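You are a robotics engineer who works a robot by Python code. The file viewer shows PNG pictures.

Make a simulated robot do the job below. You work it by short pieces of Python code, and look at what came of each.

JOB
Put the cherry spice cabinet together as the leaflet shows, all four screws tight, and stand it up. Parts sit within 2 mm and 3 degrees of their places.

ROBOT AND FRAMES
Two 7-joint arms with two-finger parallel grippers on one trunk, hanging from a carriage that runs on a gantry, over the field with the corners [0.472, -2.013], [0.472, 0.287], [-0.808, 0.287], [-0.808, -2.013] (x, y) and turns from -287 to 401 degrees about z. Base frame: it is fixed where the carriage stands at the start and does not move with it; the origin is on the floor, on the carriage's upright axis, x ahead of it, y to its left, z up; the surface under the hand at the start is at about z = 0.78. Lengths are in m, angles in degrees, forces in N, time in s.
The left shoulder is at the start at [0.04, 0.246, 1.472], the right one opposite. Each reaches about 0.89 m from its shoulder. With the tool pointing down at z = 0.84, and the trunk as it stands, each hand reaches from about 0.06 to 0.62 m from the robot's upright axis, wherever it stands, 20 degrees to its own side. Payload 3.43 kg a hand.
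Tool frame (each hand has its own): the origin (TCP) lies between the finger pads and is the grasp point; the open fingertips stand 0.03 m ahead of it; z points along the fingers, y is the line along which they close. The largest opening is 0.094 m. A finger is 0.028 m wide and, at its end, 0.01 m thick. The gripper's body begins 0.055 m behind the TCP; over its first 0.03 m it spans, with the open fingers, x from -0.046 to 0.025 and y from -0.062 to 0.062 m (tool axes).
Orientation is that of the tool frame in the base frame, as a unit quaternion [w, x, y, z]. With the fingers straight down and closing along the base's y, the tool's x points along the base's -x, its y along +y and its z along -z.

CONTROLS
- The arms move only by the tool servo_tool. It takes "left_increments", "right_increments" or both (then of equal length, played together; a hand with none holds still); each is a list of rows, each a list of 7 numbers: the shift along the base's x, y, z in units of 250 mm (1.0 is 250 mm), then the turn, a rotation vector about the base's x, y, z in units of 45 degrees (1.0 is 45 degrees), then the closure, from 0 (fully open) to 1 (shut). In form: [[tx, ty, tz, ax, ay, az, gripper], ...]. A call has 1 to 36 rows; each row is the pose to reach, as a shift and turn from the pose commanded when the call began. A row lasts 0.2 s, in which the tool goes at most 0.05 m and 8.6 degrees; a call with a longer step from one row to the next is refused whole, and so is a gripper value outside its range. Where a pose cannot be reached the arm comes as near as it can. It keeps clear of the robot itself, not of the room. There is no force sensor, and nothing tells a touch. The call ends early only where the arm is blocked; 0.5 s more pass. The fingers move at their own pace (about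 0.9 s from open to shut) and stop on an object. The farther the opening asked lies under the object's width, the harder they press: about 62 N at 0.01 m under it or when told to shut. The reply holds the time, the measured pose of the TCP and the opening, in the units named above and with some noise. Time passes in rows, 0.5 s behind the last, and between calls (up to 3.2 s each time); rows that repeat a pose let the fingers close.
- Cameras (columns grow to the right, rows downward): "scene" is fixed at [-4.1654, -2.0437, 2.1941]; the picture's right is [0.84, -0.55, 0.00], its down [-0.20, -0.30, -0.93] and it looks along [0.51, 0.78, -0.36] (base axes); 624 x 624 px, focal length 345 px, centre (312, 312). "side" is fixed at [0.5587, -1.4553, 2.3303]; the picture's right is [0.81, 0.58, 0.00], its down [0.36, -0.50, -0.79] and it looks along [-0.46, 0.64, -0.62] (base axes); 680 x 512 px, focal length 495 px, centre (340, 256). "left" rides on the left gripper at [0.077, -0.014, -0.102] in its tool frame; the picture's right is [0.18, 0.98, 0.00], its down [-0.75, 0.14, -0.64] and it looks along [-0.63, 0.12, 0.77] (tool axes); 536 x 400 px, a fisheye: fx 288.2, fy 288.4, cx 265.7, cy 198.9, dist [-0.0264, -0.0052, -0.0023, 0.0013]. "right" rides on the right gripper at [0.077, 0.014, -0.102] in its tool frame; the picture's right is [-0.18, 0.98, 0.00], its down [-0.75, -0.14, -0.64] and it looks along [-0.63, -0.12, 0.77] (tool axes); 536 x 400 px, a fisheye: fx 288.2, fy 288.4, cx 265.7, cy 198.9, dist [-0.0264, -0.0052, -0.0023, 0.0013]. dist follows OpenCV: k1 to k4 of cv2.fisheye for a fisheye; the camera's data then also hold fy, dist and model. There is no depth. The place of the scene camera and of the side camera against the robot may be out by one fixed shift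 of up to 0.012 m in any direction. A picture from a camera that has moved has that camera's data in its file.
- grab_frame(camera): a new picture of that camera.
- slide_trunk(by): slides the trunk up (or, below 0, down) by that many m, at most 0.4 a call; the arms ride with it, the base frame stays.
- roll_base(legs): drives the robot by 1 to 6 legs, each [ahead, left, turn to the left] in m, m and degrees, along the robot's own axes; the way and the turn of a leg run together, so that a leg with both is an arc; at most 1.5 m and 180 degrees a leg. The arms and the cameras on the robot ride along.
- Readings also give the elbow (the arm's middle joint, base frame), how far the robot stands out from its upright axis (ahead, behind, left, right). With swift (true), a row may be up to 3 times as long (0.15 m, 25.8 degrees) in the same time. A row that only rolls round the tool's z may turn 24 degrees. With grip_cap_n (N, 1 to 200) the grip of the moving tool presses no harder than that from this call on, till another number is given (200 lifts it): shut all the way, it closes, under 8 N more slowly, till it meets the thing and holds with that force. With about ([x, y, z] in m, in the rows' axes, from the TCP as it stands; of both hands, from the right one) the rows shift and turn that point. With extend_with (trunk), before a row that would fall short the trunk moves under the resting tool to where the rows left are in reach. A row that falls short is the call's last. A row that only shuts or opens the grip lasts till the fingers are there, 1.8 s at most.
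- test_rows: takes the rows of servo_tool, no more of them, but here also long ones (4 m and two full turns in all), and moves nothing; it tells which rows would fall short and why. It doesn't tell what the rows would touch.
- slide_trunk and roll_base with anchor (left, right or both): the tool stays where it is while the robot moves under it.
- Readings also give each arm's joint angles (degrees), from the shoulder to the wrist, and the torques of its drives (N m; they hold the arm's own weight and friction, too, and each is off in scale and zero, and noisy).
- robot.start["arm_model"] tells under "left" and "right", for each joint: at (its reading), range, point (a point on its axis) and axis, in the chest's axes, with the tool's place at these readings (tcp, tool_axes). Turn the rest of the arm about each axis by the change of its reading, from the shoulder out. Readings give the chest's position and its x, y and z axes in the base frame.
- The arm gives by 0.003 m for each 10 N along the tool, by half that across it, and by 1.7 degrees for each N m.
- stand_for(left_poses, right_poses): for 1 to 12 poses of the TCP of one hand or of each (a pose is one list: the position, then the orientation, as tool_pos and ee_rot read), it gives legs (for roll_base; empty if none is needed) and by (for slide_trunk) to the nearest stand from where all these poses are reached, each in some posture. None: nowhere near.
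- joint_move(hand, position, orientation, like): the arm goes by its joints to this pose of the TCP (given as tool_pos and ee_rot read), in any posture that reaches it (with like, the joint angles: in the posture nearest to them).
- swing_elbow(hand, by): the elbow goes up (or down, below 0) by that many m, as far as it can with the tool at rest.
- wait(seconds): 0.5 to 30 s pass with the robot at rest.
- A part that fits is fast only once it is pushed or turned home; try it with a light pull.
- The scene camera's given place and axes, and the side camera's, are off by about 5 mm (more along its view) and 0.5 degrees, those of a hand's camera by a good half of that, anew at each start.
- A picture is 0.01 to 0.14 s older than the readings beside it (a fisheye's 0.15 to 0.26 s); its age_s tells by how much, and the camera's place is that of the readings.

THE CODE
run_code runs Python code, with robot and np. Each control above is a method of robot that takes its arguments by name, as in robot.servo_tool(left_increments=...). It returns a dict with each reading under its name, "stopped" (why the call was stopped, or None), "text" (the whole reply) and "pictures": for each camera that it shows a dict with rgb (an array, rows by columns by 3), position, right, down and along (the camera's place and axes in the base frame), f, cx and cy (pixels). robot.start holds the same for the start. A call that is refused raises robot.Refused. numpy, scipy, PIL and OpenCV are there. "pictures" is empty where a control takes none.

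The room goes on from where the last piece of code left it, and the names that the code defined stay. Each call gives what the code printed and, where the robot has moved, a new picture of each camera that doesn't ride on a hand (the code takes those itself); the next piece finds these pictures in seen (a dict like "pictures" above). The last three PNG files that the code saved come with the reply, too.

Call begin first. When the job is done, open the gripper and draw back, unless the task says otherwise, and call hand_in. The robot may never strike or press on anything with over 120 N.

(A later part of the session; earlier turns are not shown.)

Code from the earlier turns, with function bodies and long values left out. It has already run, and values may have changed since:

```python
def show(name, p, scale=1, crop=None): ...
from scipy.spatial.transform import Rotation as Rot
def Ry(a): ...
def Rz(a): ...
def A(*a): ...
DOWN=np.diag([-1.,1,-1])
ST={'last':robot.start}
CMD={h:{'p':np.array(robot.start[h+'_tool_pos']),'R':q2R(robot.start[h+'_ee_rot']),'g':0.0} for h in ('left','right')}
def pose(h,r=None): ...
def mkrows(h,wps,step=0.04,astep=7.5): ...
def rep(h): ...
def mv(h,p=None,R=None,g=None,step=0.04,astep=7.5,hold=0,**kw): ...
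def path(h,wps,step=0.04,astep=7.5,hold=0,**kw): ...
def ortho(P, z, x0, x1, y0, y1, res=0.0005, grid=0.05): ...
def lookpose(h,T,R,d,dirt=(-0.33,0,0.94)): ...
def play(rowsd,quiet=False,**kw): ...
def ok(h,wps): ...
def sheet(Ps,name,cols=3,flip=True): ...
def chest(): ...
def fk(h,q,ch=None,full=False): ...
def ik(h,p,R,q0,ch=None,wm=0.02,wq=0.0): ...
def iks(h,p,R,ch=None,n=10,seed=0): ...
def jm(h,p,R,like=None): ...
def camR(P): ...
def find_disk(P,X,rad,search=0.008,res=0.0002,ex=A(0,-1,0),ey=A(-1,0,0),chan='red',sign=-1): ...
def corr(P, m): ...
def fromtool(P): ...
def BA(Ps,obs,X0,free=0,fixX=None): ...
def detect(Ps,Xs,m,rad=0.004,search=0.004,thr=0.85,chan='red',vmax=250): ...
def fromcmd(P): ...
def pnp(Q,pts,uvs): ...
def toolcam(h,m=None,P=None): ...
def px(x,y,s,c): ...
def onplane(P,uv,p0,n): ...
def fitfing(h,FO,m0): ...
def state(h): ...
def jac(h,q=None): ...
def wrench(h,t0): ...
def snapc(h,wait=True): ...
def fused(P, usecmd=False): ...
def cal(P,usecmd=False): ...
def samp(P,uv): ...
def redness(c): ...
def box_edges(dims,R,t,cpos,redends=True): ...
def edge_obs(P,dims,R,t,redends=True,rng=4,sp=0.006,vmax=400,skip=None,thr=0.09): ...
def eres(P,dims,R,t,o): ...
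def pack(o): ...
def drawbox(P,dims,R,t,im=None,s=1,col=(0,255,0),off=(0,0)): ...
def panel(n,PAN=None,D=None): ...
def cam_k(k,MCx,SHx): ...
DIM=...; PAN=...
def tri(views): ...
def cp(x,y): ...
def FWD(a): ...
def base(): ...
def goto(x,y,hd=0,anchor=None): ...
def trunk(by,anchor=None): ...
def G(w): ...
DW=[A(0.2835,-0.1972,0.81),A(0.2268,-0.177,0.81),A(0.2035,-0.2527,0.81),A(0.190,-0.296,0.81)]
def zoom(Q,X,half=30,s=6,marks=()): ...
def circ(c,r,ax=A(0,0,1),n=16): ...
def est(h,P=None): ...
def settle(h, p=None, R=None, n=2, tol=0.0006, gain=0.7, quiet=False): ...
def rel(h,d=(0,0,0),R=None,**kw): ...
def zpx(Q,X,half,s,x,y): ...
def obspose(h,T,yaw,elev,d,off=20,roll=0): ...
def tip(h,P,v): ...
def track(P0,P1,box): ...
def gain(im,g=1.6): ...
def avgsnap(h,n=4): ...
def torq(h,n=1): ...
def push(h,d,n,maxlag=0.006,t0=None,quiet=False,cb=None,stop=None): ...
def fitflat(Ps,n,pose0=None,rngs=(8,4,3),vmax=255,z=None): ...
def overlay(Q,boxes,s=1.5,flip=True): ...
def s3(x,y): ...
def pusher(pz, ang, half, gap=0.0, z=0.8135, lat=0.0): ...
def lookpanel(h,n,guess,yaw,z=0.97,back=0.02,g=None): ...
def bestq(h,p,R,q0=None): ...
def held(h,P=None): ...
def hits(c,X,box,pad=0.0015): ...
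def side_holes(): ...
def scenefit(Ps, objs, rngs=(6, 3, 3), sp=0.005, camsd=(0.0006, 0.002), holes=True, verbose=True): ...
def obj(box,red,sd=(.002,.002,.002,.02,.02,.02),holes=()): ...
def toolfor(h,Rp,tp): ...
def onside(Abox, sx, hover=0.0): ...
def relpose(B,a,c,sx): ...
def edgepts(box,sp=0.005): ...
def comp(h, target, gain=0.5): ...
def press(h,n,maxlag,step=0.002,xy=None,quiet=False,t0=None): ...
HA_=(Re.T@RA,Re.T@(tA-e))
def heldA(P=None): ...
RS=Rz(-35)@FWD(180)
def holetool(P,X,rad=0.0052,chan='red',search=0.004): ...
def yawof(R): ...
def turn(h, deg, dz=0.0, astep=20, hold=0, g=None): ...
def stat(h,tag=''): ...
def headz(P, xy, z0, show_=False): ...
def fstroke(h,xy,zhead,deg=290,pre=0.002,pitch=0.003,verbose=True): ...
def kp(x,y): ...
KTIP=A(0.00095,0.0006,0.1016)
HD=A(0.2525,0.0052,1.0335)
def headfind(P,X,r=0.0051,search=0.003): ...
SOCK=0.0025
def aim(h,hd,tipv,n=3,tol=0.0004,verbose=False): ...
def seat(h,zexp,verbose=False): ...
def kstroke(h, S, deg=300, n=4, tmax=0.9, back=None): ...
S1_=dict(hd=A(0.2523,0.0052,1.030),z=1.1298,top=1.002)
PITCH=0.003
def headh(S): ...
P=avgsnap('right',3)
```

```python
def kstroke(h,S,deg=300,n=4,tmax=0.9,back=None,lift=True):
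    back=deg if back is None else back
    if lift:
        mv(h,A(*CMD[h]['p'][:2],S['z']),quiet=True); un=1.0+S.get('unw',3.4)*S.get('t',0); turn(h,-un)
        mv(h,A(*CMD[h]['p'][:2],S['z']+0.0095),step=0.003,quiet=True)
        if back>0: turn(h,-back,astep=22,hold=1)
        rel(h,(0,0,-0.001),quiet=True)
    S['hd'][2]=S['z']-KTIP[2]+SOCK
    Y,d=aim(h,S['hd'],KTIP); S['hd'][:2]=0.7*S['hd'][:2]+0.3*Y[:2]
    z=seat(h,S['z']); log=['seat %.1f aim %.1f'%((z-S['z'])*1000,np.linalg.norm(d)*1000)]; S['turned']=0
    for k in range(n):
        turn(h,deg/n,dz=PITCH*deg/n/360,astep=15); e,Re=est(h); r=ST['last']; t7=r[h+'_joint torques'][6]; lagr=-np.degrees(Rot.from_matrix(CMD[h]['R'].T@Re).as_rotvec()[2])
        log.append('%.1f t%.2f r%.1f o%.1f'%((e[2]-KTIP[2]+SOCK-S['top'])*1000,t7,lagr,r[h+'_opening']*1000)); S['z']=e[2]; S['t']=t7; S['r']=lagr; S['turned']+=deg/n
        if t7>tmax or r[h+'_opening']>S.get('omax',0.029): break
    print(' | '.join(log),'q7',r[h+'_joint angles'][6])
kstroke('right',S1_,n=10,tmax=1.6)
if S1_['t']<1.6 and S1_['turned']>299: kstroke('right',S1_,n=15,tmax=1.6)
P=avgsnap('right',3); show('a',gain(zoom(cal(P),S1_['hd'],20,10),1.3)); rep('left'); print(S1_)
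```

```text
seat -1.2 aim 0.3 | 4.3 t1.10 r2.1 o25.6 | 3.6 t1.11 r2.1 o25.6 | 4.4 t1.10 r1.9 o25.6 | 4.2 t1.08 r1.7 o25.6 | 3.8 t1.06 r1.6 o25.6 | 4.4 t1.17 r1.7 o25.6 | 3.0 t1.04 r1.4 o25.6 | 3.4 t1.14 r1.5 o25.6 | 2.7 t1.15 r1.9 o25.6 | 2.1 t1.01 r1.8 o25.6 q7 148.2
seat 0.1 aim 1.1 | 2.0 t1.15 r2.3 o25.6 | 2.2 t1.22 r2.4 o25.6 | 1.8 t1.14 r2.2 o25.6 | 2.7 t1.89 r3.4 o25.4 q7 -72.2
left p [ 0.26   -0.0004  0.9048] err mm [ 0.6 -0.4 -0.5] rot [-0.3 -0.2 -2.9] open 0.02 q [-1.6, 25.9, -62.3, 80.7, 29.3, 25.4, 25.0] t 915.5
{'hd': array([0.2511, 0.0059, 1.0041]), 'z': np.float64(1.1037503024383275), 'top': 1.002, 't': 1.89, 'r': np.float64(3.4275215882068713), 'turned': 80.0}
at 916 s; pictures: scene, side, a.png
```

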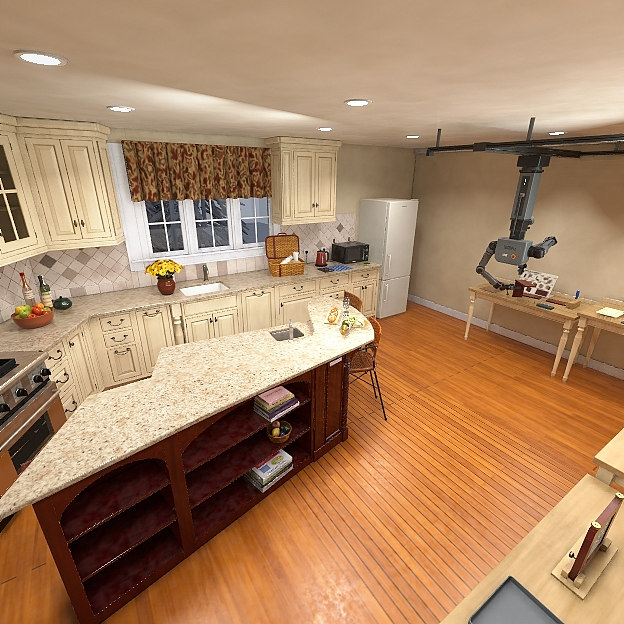

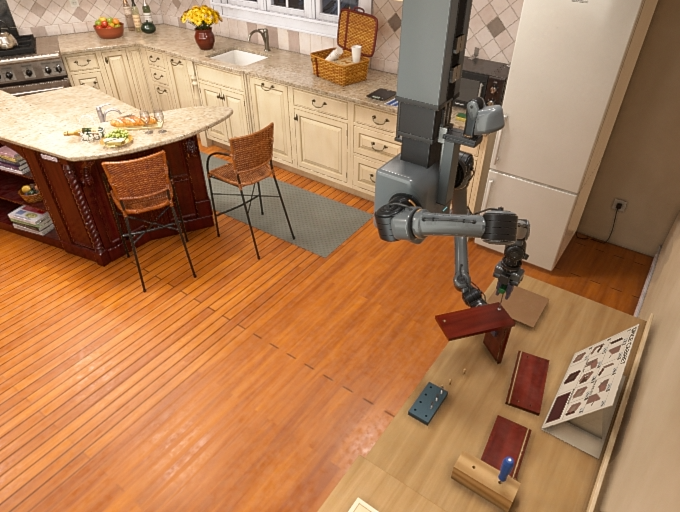

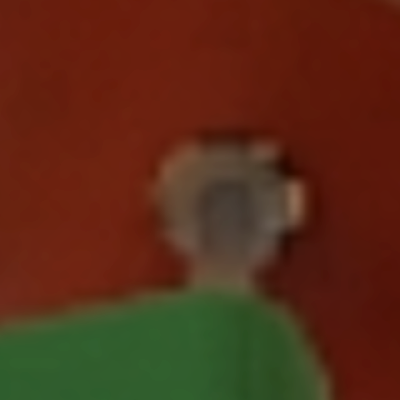

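```python
def yaws():
    r=ST['last']; Rl=pose('left')[1]; return yawof(pose('right')[1]),np.degrees(np.arctan2(Rl[1,2],Rl[0,2]))
print(yaws())
for i in range(5):
    turn('right',2.0,hold=1); t=torq('right',3)[6]; a,b=yaws(); print(i,'t7 %.2f'%t,'key %.1f L %.1f rel %.1f'%(a,b,a-b),ST['last']['right_opening'],ST['last']['left_opening'])
    if t>2.25: break
```

```text
(np.float64(-92.43091373663903), np.float64(-37.689084793057766))
0 t7 1.89 key -94.0 L -37.9 rel -56.1 0.0255 0.02
1 t7 1.97 key -96.0 L -37.8 rel -58.2 0.0257 0.0202
2 t7 2.08 key -98.0 L -38.2 rel -59.8 0.0258 0.0202
3 t7 2.08 key -99.7 L -38.4 rel -61.3 0.0258 0.0202
4 t7 2.32 key -101.6 L -38.6 rel -63.0 0.0259 0.0202
at 924 s; pictures: scene, side
```

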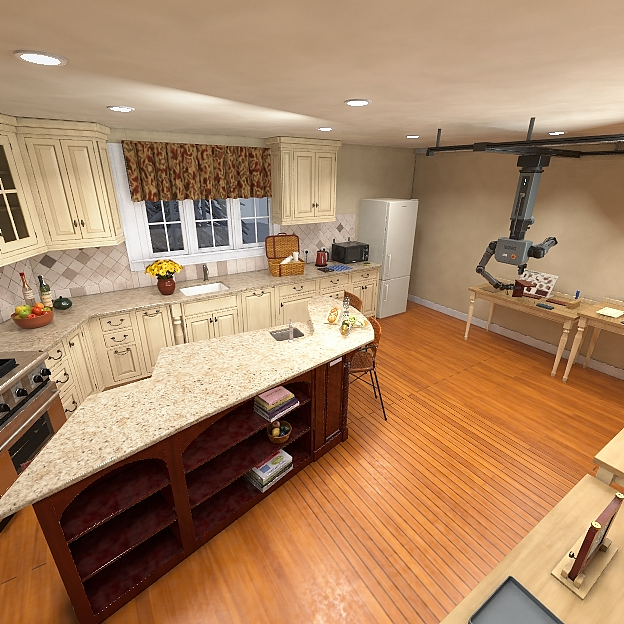

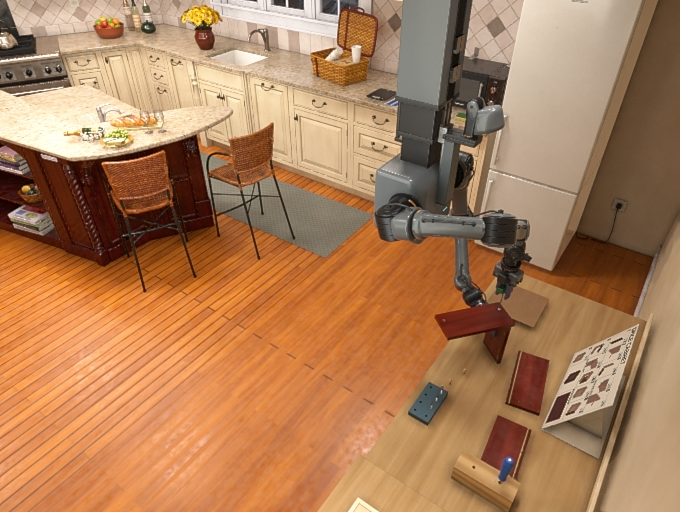

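```python
def keyout(h,S,un=8):
    turn(h,-un,astep=3,hold=1); print('t7',torq(h,2)[6]); mv(h,A(*CMD[h]['p'][:2],S['z']+0.02),step=0.003,quiet=True,hold=1)
keyout('right',S1_)
P=avgsnap('right',3); im1=zoom(cal(P),S1_['hd'],20,10)
KH=A(0.4217,-0.5517,0.8486)
def keyback():
    c=CMD['right']; y0=yawof(c['R'])%360
    w=[(c['p']*[1,1,0]+[0,0,max(1.17,c['p'][2])],None,None),((0.36,-0.25,1.17),Rz((y0+90)/2)@DOWN,None),((KH[0],KH[1]+0.04,1.10),Rz(90)@DOWN,None),(KH+[0,0,KTIP[2]+0.02],None,None)]
    assert ok('right',w); path('right',w,step=0.03,quiet=True); rel('right',(0,0,-0.003),quiet=True)
    for i in range(3):
        P=avgsnap('right',2); Y,sc,_=find_disk(cal(P),KH,0.0043,0.006,chan='gray'); e,Re=est('right',P); d=Re.T@(Y-e)-KTIP; d[2]=0; print('rack aim',np.round(d*1000,1),sc)
        assert sc>0.7
        if np.linalg.norm(d)<0.0008: break
        rel('right',Re@d,quiet=True)
    dz=e[2]-0.8895; o=push('right',(0,0,-dz/12),12,maxlag=0.004,quiet=True); print(o[-1][:2]); assert o[-1][0][2]<0.894
    mv('right',g=G(0.045),hold=3,quiet=True); rel('right',(0,0,0.07),step=0.01,quiet=True); rel('right',(-0.02,0.02,0.06),quiet=True)
keyback()
P=avgsnap('right',2); show('a',np.hstack([gain(im1,1.3),P['rgb'][::-1,::-1]]))
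```

```text
t7 0.5
rack aim [-1.5 -2.8  0. ] 0.8760249614715576
rack aim [-0.1  0.9  0. ] 0.8522648215293884
rack aim [0.1 1.  0. ] 0.8412437438964844
(array([ 0.4213, -0.5519,  0.891 ]), np.float64(0.0021348605407927046))
at 951 s; pictures: scene, side, a.png
```

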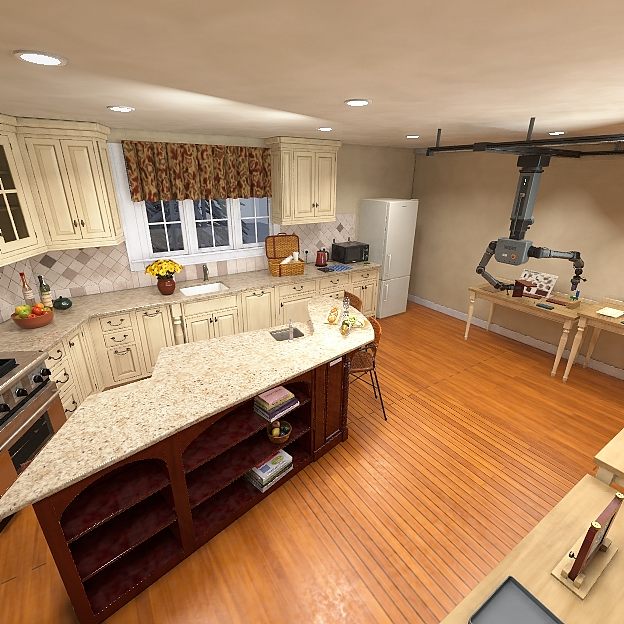

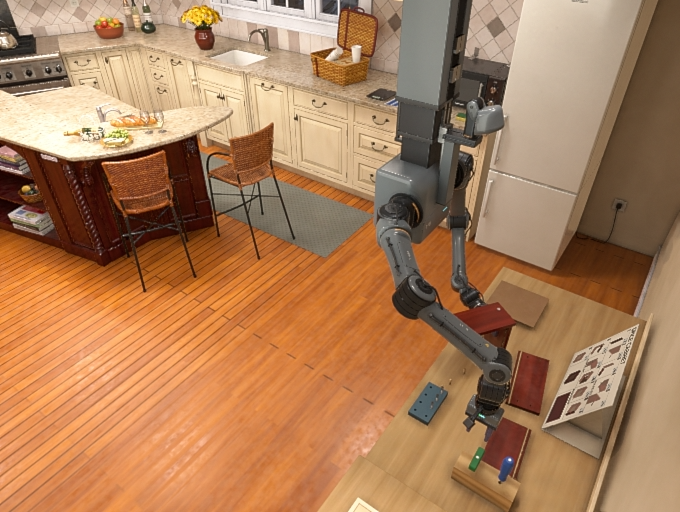

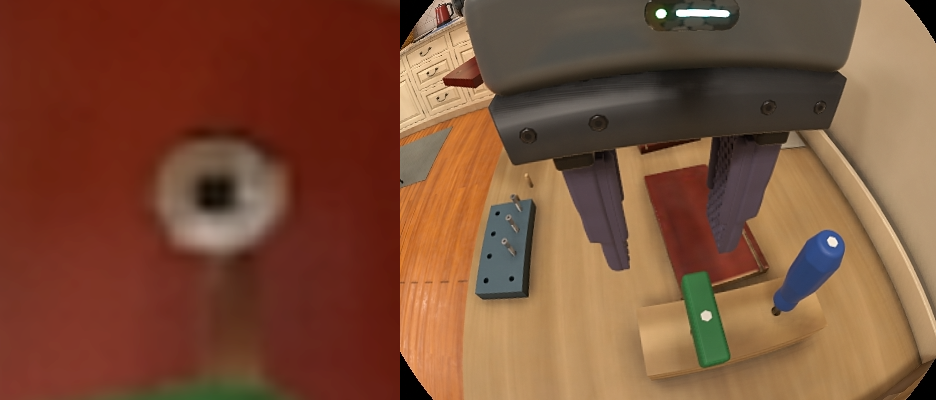

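```python
mv('right',(0.24,-0.46,1.12),Rz(120)@DOWN,0,quiet=True)
mv('left',(0.26,0.0,0.98),RS,step=0.008,quiet=True)
goto(-0.21,-0.02)
pf=A(0.30,0.10,1.085); Y=Rz(-10)
w=[(pf,Y@FWD(180),None),(pf,Y@FWD(270),None),(pf,Y@FWD(360),None)]
assert ok('left',w)
path('left',w[:1],step=0.015,astep=4,quiet=True); path('left',w[1:],astep=5,hold=1)
PAN['A']=A(0.45,0.23,-90); dA,RA,tA=panel('A')
RL=RA@HA_[0].T; pL=tA-RL@HA_[1]; print(pL,np.degrees(Rot.from_matrix(RL@FWD(0).T).as_rotvec()))
mv('left',(0.40,0.115,1.05),FWD(0),step=0.015,quiet=True); trunk(-0.10)
w=[(pL+[0,0,0.04],FWD(0),None)]; assert ok('left',w); path('left',w,step=0.012)
P=avgsnap('left',2); B_,Qs=scenefit([P],{'A':obj(heldA(P),True,(.002,.002,.002,.01,.01,.01))})
show('a',overlay(cal(P),[heldA(P),held('left',P)],1.2,False))
```

```text
base [-0.2127 -0.0257  0.4   ] chest [-0.2137, -0.0234, 1.4309] [('left', array([0.1666, 0.0141, 0.9814])), ('right', array([ 0.147 , -0.4495,  1.1207]))]
left p [0.2999 0.1002 1.0848] err mm [-0.1  0.2 -0.2] rot [-0.2  0.  -0.1] open 0.0199 q [22.3, 36.8, -78.4, 104.4, 59.4, -18.5, -151.5] t 968.6
[0.4326 0.1152 0.8744] [-0.0778  0.0378 -0.1361]
chest [-0.2146, -0.0246, 1.3306] [('left', array([0.4001, 0.1142, 0.9504])), ('right', array([ 0.1475, -0.45  ,  1.02  ]))]
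left p [0.4307 0.1145 0.9143] err mm [-1.9 -0.7 -0.1] rot [0.1 0.3 0.1] open 0.0199 q [29.3, 18.2, -71.4, 65.7, 52.9, -14.2, -137.3] t 974.3
edges [(0, 'A', 40, 0.06)] holes []
   A [-2.  -0.  -3.1] [-0.33  0.12  0.28] sd [3.4 2.  3.3] [0.46 0.59 0.51]
   0 [0.1 0.  0.1] [ 0.02 -0.03 -0.02] sd [0.6 0.6 0.6] [0.12 0.12 0.12]
at 975 s; pictures: scene, side, a.png
```

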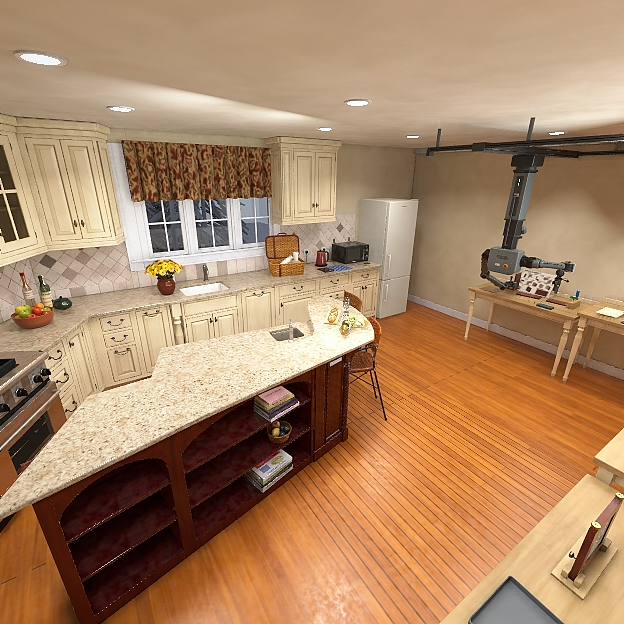

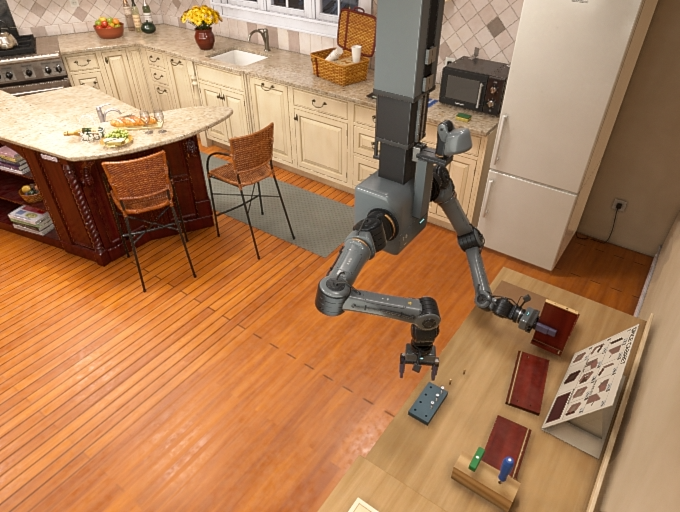

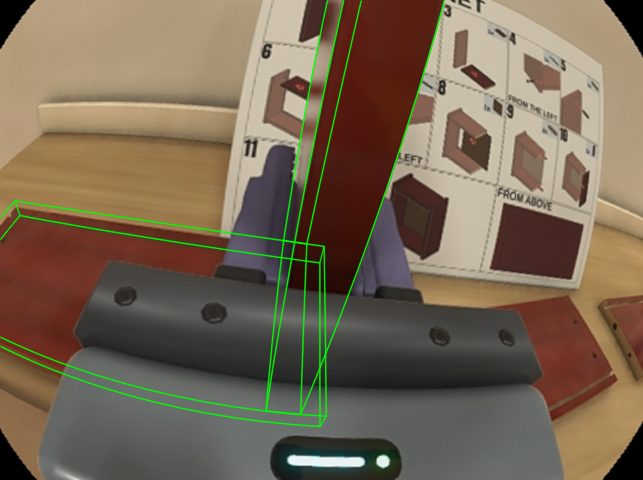

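```python
rel('left',(0,0,-0.028),step=0.007,quiet=True)
o=push('left',(0,0,-0.0015),12,maxlag=0.0018,quiet=True); print([(round(x[0][2],4),round(x[1]*1000,1),round(x[2][2])) for x in o])
rel('left',(0,0,0.001),quiet=True)
mv('left',g=G(0.055),hold=3,quiet=True); rel('left',(-0.10,0,0.01),step=0.015,quiet=True)
p0=A(0.27,0.16,0.97)
w=[(p0,FWD(0),0),(p0,FWD(270),0),(p0,FWD(180),0),((0.18,0.24,1.0),Rz(-20)@Ry(-55)@DOWN,0)]
assert ok('left',w); path('left',w,quiet=True)
trunk(0.07); mv('right',(0.10,-0.40,1.10),Rz(110)@DOWN,0,quiet=True)
goto(-0.05,0.15)
```

```text
[(np.float64(0.8826), np.float64(-2.4), 2), (np.float64(0.883), np.float64(-0.4), 0), (np.float64(0.8809), np.float64(-1.1), 2), (np.float64(0.8788), np.float64(-1.6), 0), (np.float64(0.878), np.float64(-0.9), 2), (np.float64(0.878), np.float64(0.6), -9), (np.float64(0.878), np.float64(2.1), -14)]
chest [-0.2143, -0.0239, 1.3983] [('left', array([0.1804, 0.241 , 1.07  ])), ('right', array([ 0.1467, -0.4508,  1.0902]))]
base [-0.0509  0.1524  0.2   ] chest [-0.0503, 0.1533, 1.3985] [('left', array([0.3443, 0.4158, 1.0701])), ('right', array([ 0.2635, -0.2235,  1.1016]))]
at 998 s; pictures: scene, side
```

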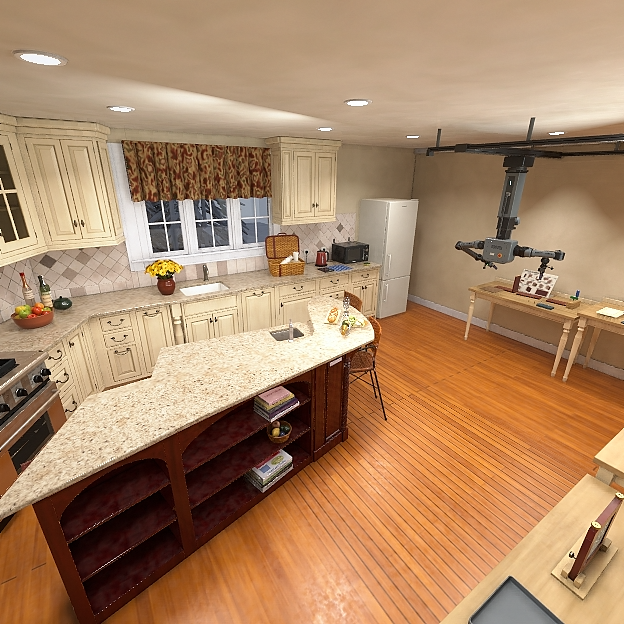

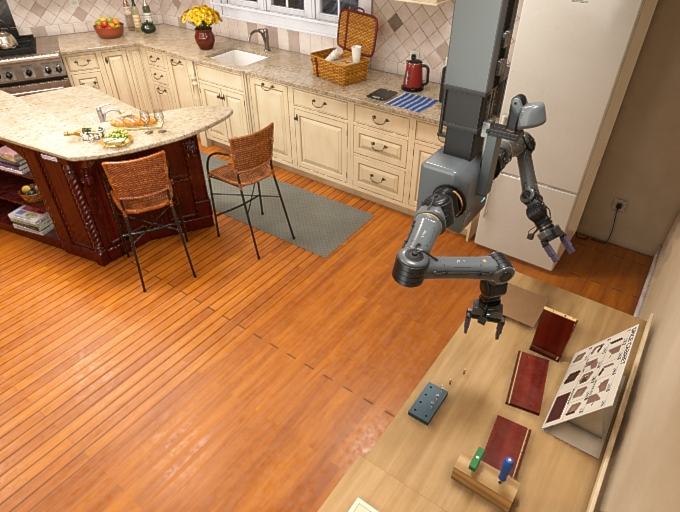

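```python
def pickdowel(h,X,yaw):
    R=Rz(yaw)@DOWN; tgt=A(X[0],X[1],0.8265)
    w=[(tgt+[0,0,0.10],R,G(0.03))]; assert ok(h,w); path(h,w,quiet=True)
    mv(h,tgt+[0,0,0.028],step=0.015,quiet=True); settle(h,tgt+[0,0,0.028],R,n=1,quiet=True)
    rel(h,(0,0,-0.028),step=0.006,quiet=True); settle(h,tgt,R,n=1,quiet=True)
    P=avgsnap(h,3); T=toolcam(h,P=P); e,Re=est(h,P); dz=e[2]-0.78
    im=zoom(T,(0,0,dz-0.015),28,8,[circ((0,0,dz-0.03),.003),circ((0,0,dz),.003)])
    return im,dz,P
def closedowel(h):
    mv(h,g=G(0.013),hold=2,quiet=True); mv(h,g=1,hold=5,grip_cap_n=7,quiet=True); mv(h,g=1,hold=3,grip_cap_n=200)
    rel(h,(0,0,0.06),step=0.015,hold=1,quiet=True)
im,DZ,P=pickdowel('right',DW[1],90); print(DZ); show('a',gain(im,1.5))
```

```text
0.047039412737325925
at 1007 s; pictures: scene, side, a.png
```

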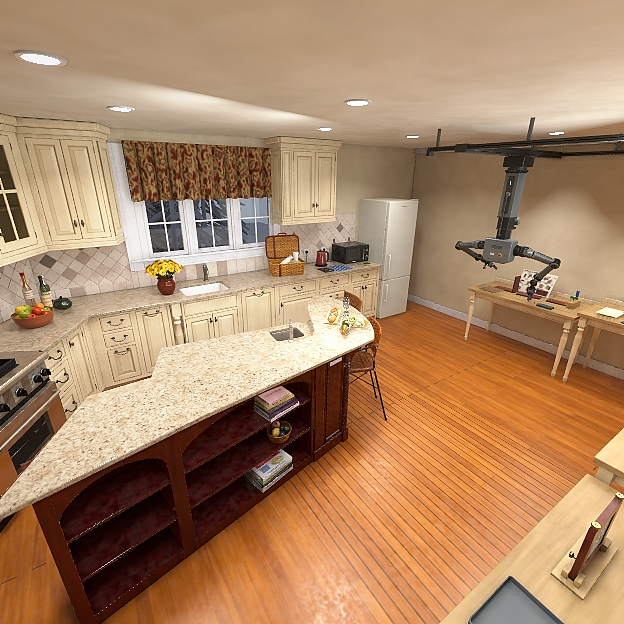

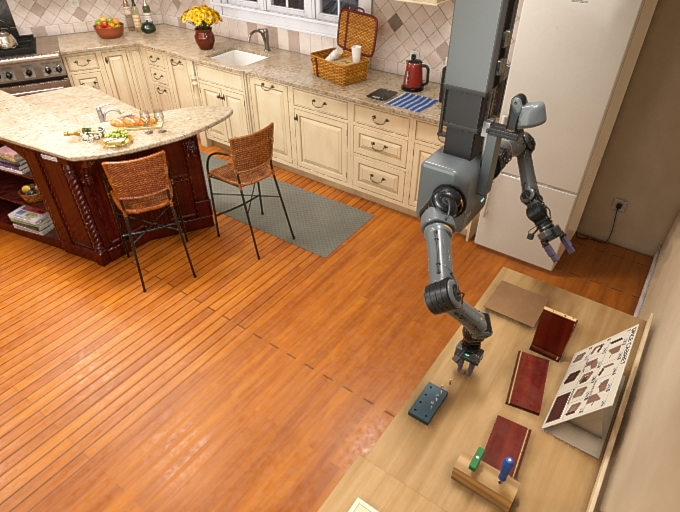

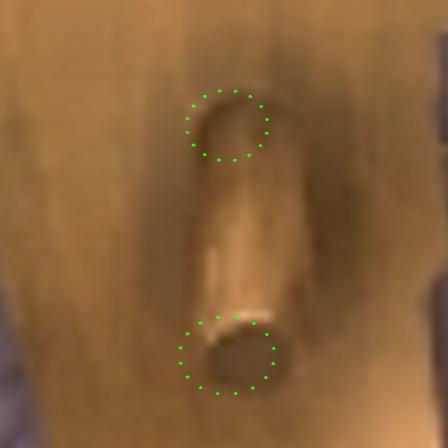

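```python
rel('right',CMD['right']['R']@A(0,0.0013,0),quiet=True); closedowel('right')
path('right',[((0.26,-0.10,1.10),None,None)],quiet=True)
goto(0.03,0.28)
HA=A(0.47,0.345,0.796)
w=[((0.36,0.22,1.10),Rz(120)@DOWN,None),((0.46,0.34,1.08),Rz(180)@DOWN,None),(HA+[0,0,0.11],None,None)]
mv('left',(0.36,0.62,1.03),Rz(-50)@Ry(-50)@DOWN,quiet=True)
assert ok('right',w); path('right',w,step=0.03,hold=1)
P=avgsnap('right',2); PAN['A']=fitflat([cal(P)],'A',[0.449,0.23,-90]); dA,RA,tA=panel('A'); HA=tA+RA@A(-0.115,0.02,0.008); print(HA)
p,R=obspose('left',HA+[0,0,.01],-75,14,0.23)
w=[(p+[-0.01,0.05,0.06],R,0),(p,R,0)]; assert ok('left',w); path('left',w,quiet=True)
tgt=HA+[0,0,DZ+0.007]; mv('right',tgt,step=0.01,hold=1,quiet=True); rel('right',(0,0,-0.001),quiet=True); settle('right',tgt-[0,0,.001],n=1)
def jointview(H,k=8):
    PR=avgsnap('right'); PL=avgsnap('left'); QR=cal(PR); QL=cal(PL)
    vl=np.array([H+[0,0,z] for z in np.arange(0,0.0201,0.002)]); mk=[circ(H,.004),vl]
    show('a',gain(np.hstack([zoom(QR,H,20,10,mk),zoom(QL,H+[0,0,.007],20,10,mk)[::-1,::-1]])))
    return PR,PL
PR,PL=jointview(HA)
```

```text
right p [ 0.2271 -0.1786  0.8264] err mm [ 0.8 -1.5 -0.3] rot [-0.2  0.2 -0.2] open 0.0058 q [63.6, 59.7, -122.4, 107.6, -38.4, -27.2, 39.2] t 1011.6
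base [0.0275 0.2811 0.2   ] chest [0.0299, 0.2811, 1.3973] [('left', array([0.4252, 0.5453, 1.0702])), ('right', array([0.3405, 0.0278, 1.0988]))]
right p [0.4719 0.3477 0.9045] err mm [ 1.9  2.7 -1.5] rot [ 0.2 -0.2 -0.1] open 0.0058 q [80.9, -10.3, -125.9, 67.4, -54.7, 3.8, -7.8] t 1023.0
A pose [  0.4485   0.231  -91.0753] n 29 med px 0.26
[0.4706 0.3456 0.796 ]
  settle right [-1.1  0.3  1.3] [-0.24  0.2   0.15]
  settle right [ 0.4  0.6 -0.5] [-0.18  0.21  0.06]
at 1032 s; pictures: scene, side, a.png
```

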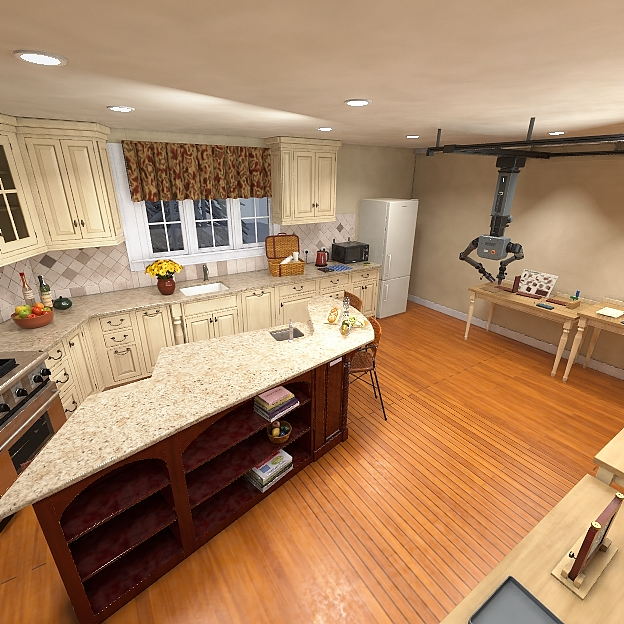

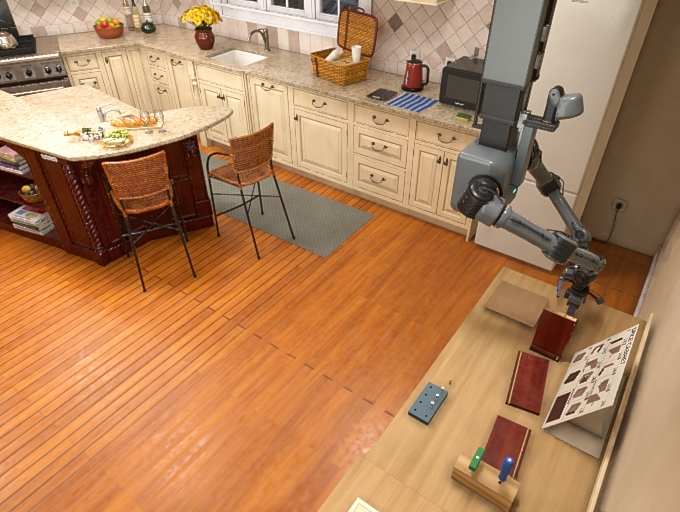

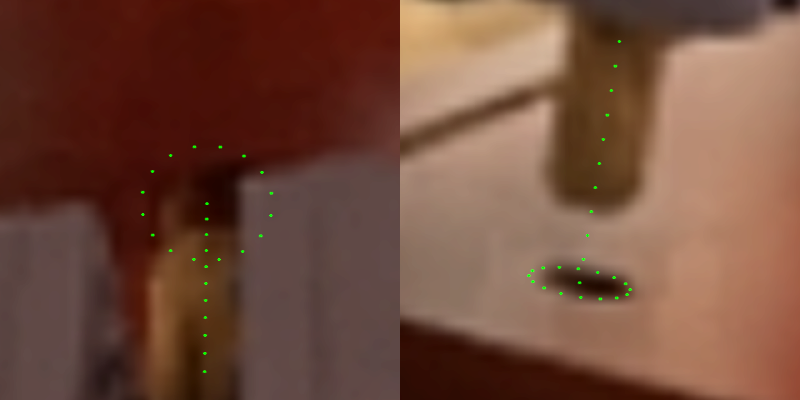

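```python
def dowelin(h,ztop):
    o=push(h,(0,0,-0.0015),22,maxlag=0.0062,quiet=True)
    print([(round((x[0][2]-DZ-ztop)*1000,1),round(x[1]*1000,1)) for x in o])
    depth=ztop-(o[-1][0][2]-DZ); print('depth mm',depth*1000)
    return depth,o
def dowelhome(h,ztop,o,xy):
    mv(h,A(*CMD[h]['p'][:2],o[-1][0][2]),step=0.004,quiet=True); mv(h,g=G(0.03),hold=2,quiet=True); rel(h,(0,0,0.035),step=0.01,quiet=True)
    mv(h,g=1,hold=3,quiet=True); e=est(h)[0]; rel(h,(0,0,ztop+0.055-e[2]),step=0.005,quiet=True); c0=CMD[h]['p'].copy()
    o=press(h,14,0.0135,0.002,quiet=True); print([(round((x[0][2]-0.03-ztop)*1000,1),round(x[1]*1000,1)) for x in o])
    mv(h,c0+[0,0,0.01],step=0.005,quiet=True)
rel('right',(-0.0001,-0.0005,0),quiet=True)
dep,o=dowelin('right',0.796)
assert dep>0.006
dowelhome('right',0.796,o,HA)
PR,PL=jointview(HA)
```

```text
[(np.float64(5.7), np.float64(0.3)), (np.float64(3.6), np.float64(-0.4)), (np.float64(2.0), np.float64(-0.5)), (np.float64(1.5), np.float64(0.6)), (np.float64(-0.4), np.float64(0.1)), (np.float64(-2.7), np.float64(-0.6)), (np.float64(-3.3), np.float64(0.3)), (np.float64(-5.1), np.float64(-0.0)), (np.float64(-5.4), np.float64(1.2)), (np.float64(-6.3), np.float64(1.8)), (np.float64(-6.8), np.float64(2.8)), (np.float64(-8.2), np.float64(2.9)), (np.float64(-8.6), np.float64(4.0)), (np.float64(-7.7), np.float64(6.3))]
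depth mm 7.739479663835258
[(np.float64(22.7), np.float64(-1.7)), (np.float64(19.8), np.float64(-2.6)), (np.float64(19.8), np.float64(-0.6)), (np.float64(19.7), np.float64(1.3)), (np.float64(19.7), np.float64(3.2)), (np.float64(19.5), np.float64(5.1)), (np.float64(18.6), np.float64(6.2)), (np.float64(18.2), np.float64(7.8)), (np.float64(18.1), np.float64(9.7)), (np.float64(18.2), np.float64(11.8)), (np.float64(17.9), np.float64(13.5)), (np.float64(17.9), np.float64(15.5))]
at 1055 s; pictures: scene, side, a.png
```

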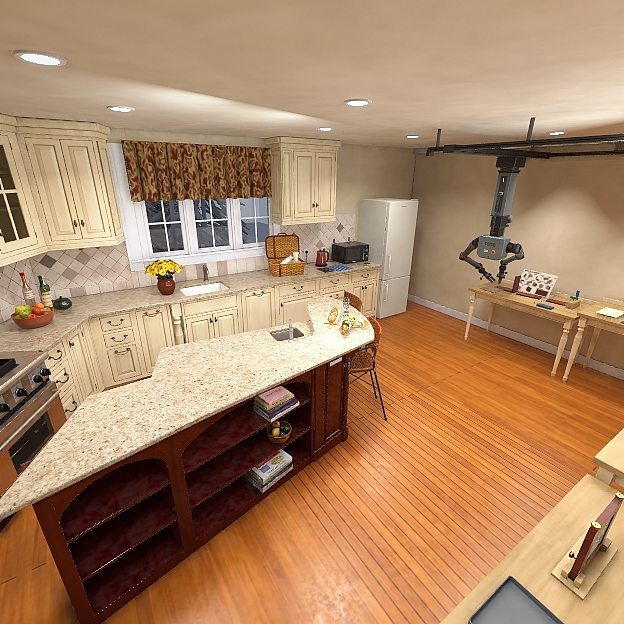

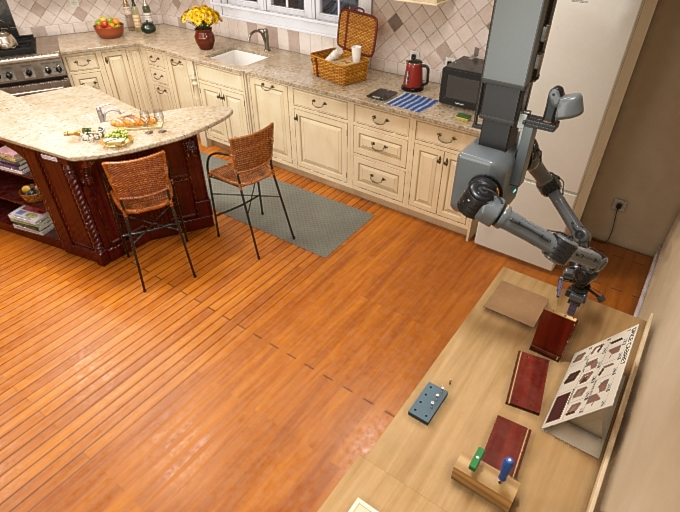

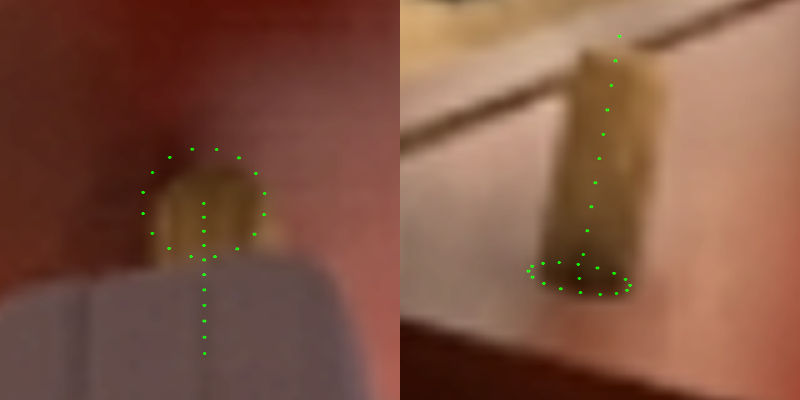

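```python
path('left',[(CMD['left']['p']+[-0.01,0.06,0.08],None,0),((0.34,0.60,1.10),Rz(-40)@Ry(-45)@DOWN,0)],quiet=True)
w=[(CMD['right']['p']+[0,0,0.10],None,0),((0.45,0.32,1.09),None,0),((0.40,0.05,1.10),Rz(185)@DOWN,0)]; assert ok('right',w); path('right',w,quiet=True)
goto(0.03,-0.02)
P=lookpanel('right','D',PAN['D'],185,z=1.0,back=0.0,g=0)
d0=PAN['D'].copy()
p,R=pusher(d0,270,0.06,0.008)
w=[(p+[0,0,0.1],R,0),(p+[0,0,0.03],R,None)]; assert ok('right',w); path('right',w,quiet=True); mv('right',p,step=0.008,quiet=True)
path('right',[pusher(x,270,0.06)+(None,) for x in ([0.42,-0.384,-87],[0.36,-0.384,-88.5],[0.315,-0.384,-88.5])],step=0.008)
rel('right',(0.005,0,0),quiet=True); rel('right',(0,0,0.12),quiet=True)
P=lookpanel('right','D',[0.315,-0.384,-88.5],120,z=0.99,g=0); show('a',overlay(cal(P),[panel('D'),panel('B')],1))
```

```text
base [ 0.0308 -0.017   0.5   ] chest [0.0332, -0.0116, 1.4015] [('left', array([0.345 , 0.303 , 1.0999])), ('right', array([ 0.4043, -0.2443,  1.0993]))]
D pose [  0.4755  -0.3836 -84.5616] n 54 med px 0.12
right p [ 0.4017 -0.3813  0.8261] err mm [12.7  0.8 12.6] rot [ 0.  -0.8 -0. ] open 0.0933 q [69.4, 54.7, -123.5, 93.0, -39.2, -14.3, -56.0] t 1072.8
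Traceback (most recent call last):
  File "code89", line 11, in <module>
    P=lookpanel('right','D',[0.315,-0.384,-88.5],120,z=0.99,g=0); show('a',overlay(cal(P),[panel('D'),panel('B')],1))
  File "code40", line 4, in lookpanel
    mv(h,p,R,g,quiet=True,hold=1); P=snapc(h); PAN[n]=fitflat([cal(P)],n,guess,rngs=(12,6,3)); return P
                                                      ~~~~~~~^^^^^^^^^^^^^^^^^^^^^^^^^^^^^^^^
  File "code37", line 7, in fitflat
    s=least_squares(lambda y:np.r_[np.concatenate([eres(Q,d,Rz(y[2]),A(y[0],y[1],zc),o) for Q,o in EO]),(y-x)/[.1,.1,100]],x,loss='cauchy',f_scale=0.7,x_scale=[.001,.001,.1]); x=s.x
  File "code37", line 7, in <lambda>
    s=least_squares(lambda y:np.r_[np.concatenate([eres(Q,d,Rz(y[2]),A(y[0],y[1],zc),o) for Q,o in EO]),(y-x)/[.1,.1,100]],x,loss='cauchy',f_scale=0.7,x_scale=[.001,.001,.1]); x=s.x
                                   ~~~~~~~~~~~~~~^^^^^^^^^^^^^^^^^^^^^^^^^^^^^^^^^^^^^^^^^^^^^^^^^^^^^^
ValueError: need at least one array to concatenate
at 1077 s; pictures: scene, side
```

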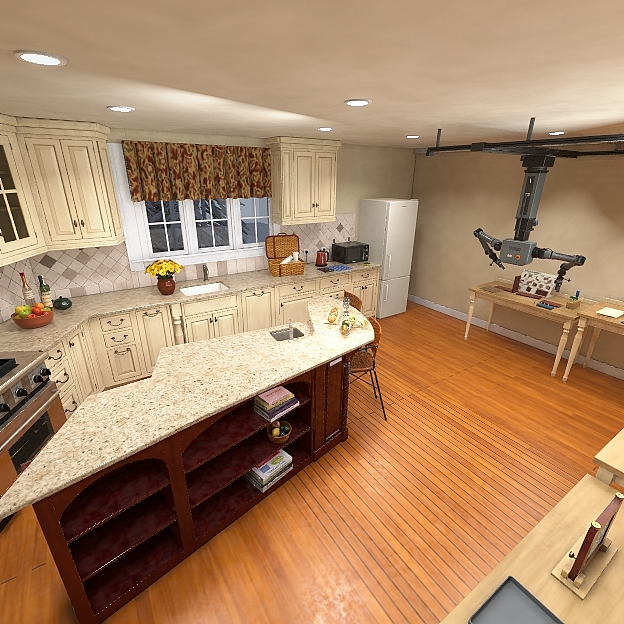

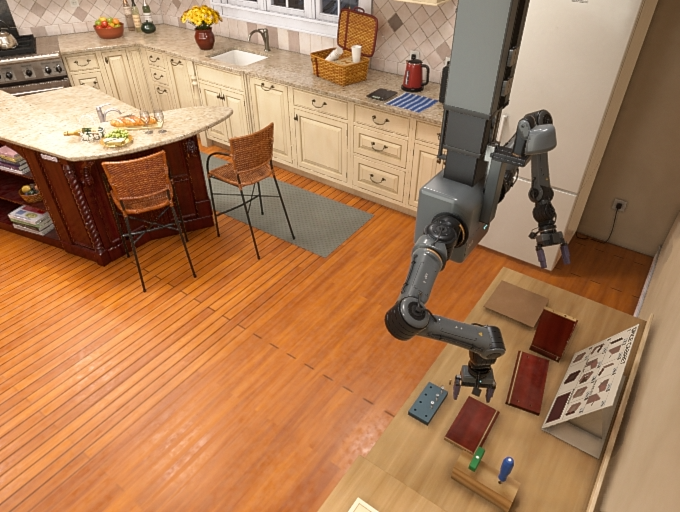

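```python
rep('right'); P=avgsnap('right',2)
show('a',np.hstack([ortho(cal(P),0.796,0.15,0.6,-0.62,-0.15,0.0009),ortho(seen['side'],0.796,0.15,0.6,-0.62,-0.15,0.0009)]))
```

```text
right p [ 0.3248 -0.4006  0.9879] err mm [-0.2  0.7 -2.1] rot [-0.3  0.  -0.3] open 0.0938 q [83.4, 81.4, -114.3, 125.4, -64.8, -18.3, 10.6] t 1077.0
at 1078 s; pictures: scene, side, a.png
```

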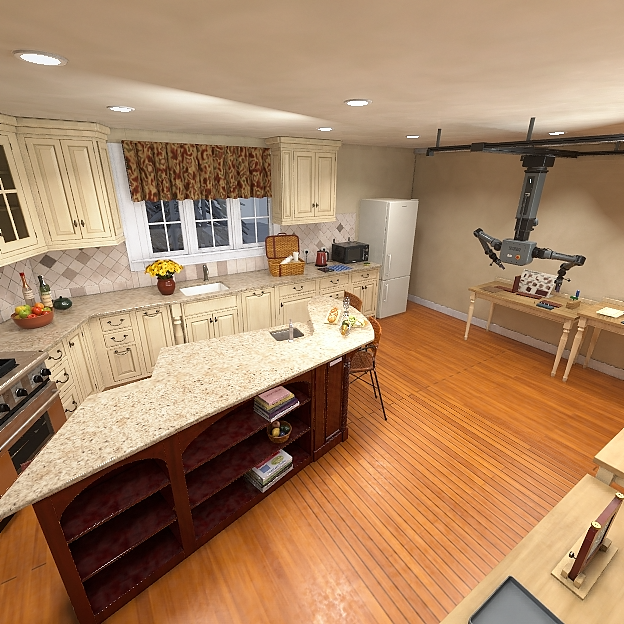

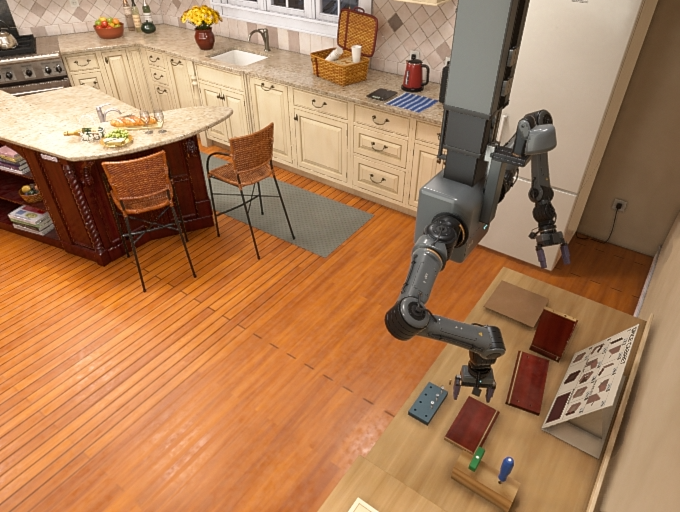

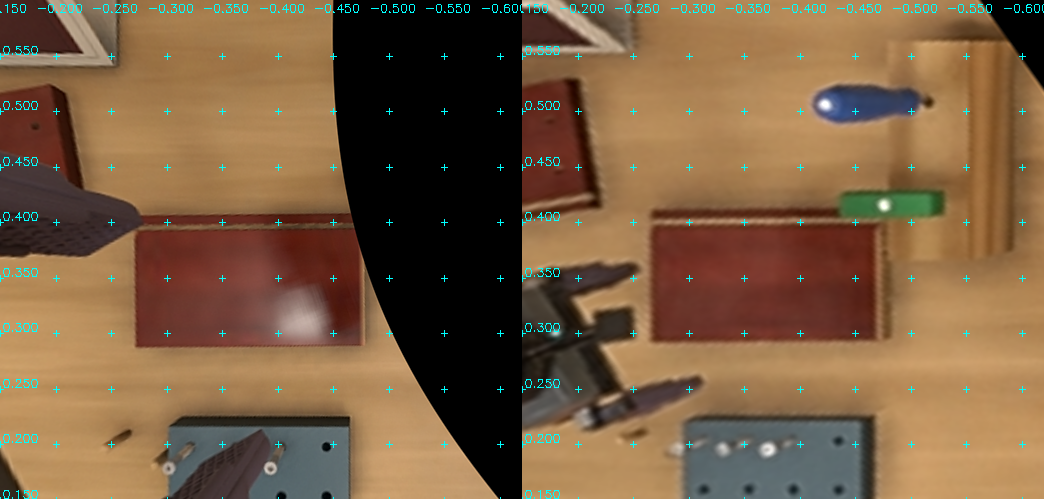

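```python
def gpush(h,wps,seg=0.02,step=0.005):
    rows=mkrows(h,[w+(None,) for w in wps],step,2.0); k=max(1,int(seg/step)); errs=[]
    for i in range(0,len(rows),k):
        play({h:rows[i:i+k]},quiet=True); err=pose(h)[0]-CMD[h]['p']; errs.append(np.round(err*1000).astype(int).tolist())
        if abs(err[2])>0.004 or np.linalg.norm(err[:2])>0.006: print('push off',errs); raise RuntimeError('push')
    print('push errs',errs[::max(1,len(errs)//6)])
def setdown(h,p,R,g):
    w=[(p+[0,0,0.1],R,g),(p+[0,0,0.03],R,None)]; assert ok(h,w); path(h,w,quiet=True); rel(h,(0,0,-0.006),quiet=True); settle(h,p+[0,0,0.024],R,n=1,quiet=True)
    o=push(h,(0,0,-0.006),4,maxlag=0.0035,quiet=True,t0=np.zeros(7)); print('down at',o[-1][0],'want',p); assert abs(o[-1][0][2]-p[2])<0.003
PAN['D']=fitflat([cal(P)],'D',[0.348,-0.374,-90]); d0=PAN['D'].copy()
mv('right',(0.40,-0.38,0.97),Rz(180)@DOWN,quiet=True)
setdown('right',*pusher(d0,270,0.06,0.008),0)
gpush('right',[pusher([0.313,d0[1],-90],270,0.06)],seg=0.01)
rel('right',(0.005,0,0),quiet=True); rel('right',(0,0,0.12),quiet=True)
P=lookpanel('right','D',[0.313,d0[1],-90],120,z=0.99,back=0.05,g=0); show('a',overlay(cal(P),[panel('D'),panel('B')],1))
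```

```text
D pose [  0.3479  -0.3742 -89.6481] n 70 med px 0.18
down at [ 0.4287 -0.3729  0.8133] want [ 0.4299 -0.3737  0.8135]
push errs [[-1, 0, -1], [0, 0, -1], [0, 0, 0], [-1, -1, -2], [1, -1, -1]]
D pose [  0.3131  -0.3732 -89.8754] n 86 med px 0.11
at 1094 s; pictures: scene, side, a.png
```

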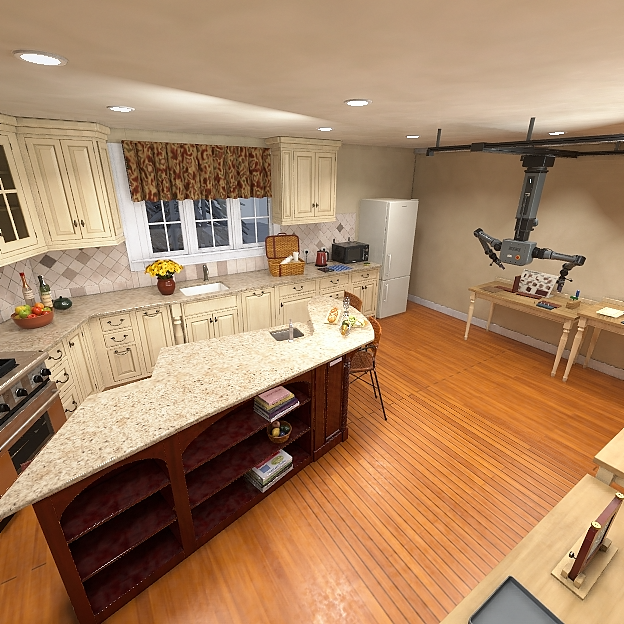

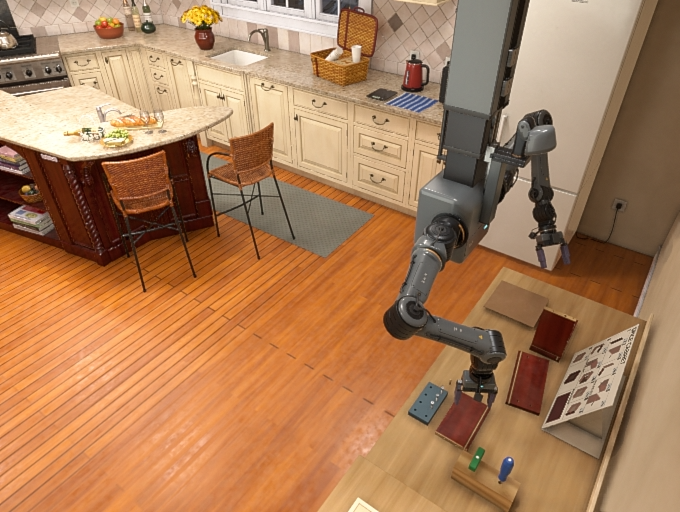

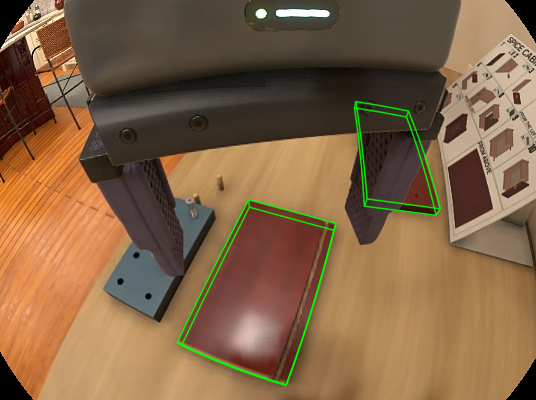

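```python
goto(-0.10,0.05)
hl=DIM['LT']/2; d0=PAN['D'].copy()
mv('right',(0.28,-0.42,0.97),Rz(90)@DOWN,quiet=True)
setdown('right',*pusher(d0,180,hl,0.008),G(0.07))
gpush('right',[pusher(x,180,hl) for x in ([0.313,-0.30,-90],[0.3095,-0.25,-85],[0.302,-0.20,-80],[0.283,-0.11,-77],[0.266,-0.035,-80],[0.259,0.02,-90])],seg=0.04,step=0.007)
rel('right',(0,-0.005,0),quiet=True); rel('right',(0,0,0.10),quiet=True)
P=lookpanel('right','D',[0.259,0.02,-90],110,z=0.97,back=0.03,g=0); im1=overlay(cal(P),[panel('D')],1)
d0=PAN['D'].copy(); assert abs(d0[2]+90)<4 and d0[0]<0.265
mv('right',(0.27,0.0,0.95),Rz(180)@DOWN,quiet=True)
show('a',im1)
```

```text
base [-0.0929  0.0518 -0.3   ] chest [-0.0945, 0.055, 1.3973] [('left', array([0.2196, 0.3691, 1.0985])), ('right', array([ 0.2079, -0.3517,  0.9885]))]
down at [ 0.313  -0.4971  0.8134] want [ 0.3133 -0.4984  0.8135]
push errs [[1, 1, 1], [1, -1, 2], [3, -2, 1], [1, 0, 1], [0, -2, 1], [1, -1, -1], [1, 0, 0]]
D pose [  0.261    0.0219 -89.7644] n 59 med px 0.05
at 1128 s; pictures: scene, side, a.png
```

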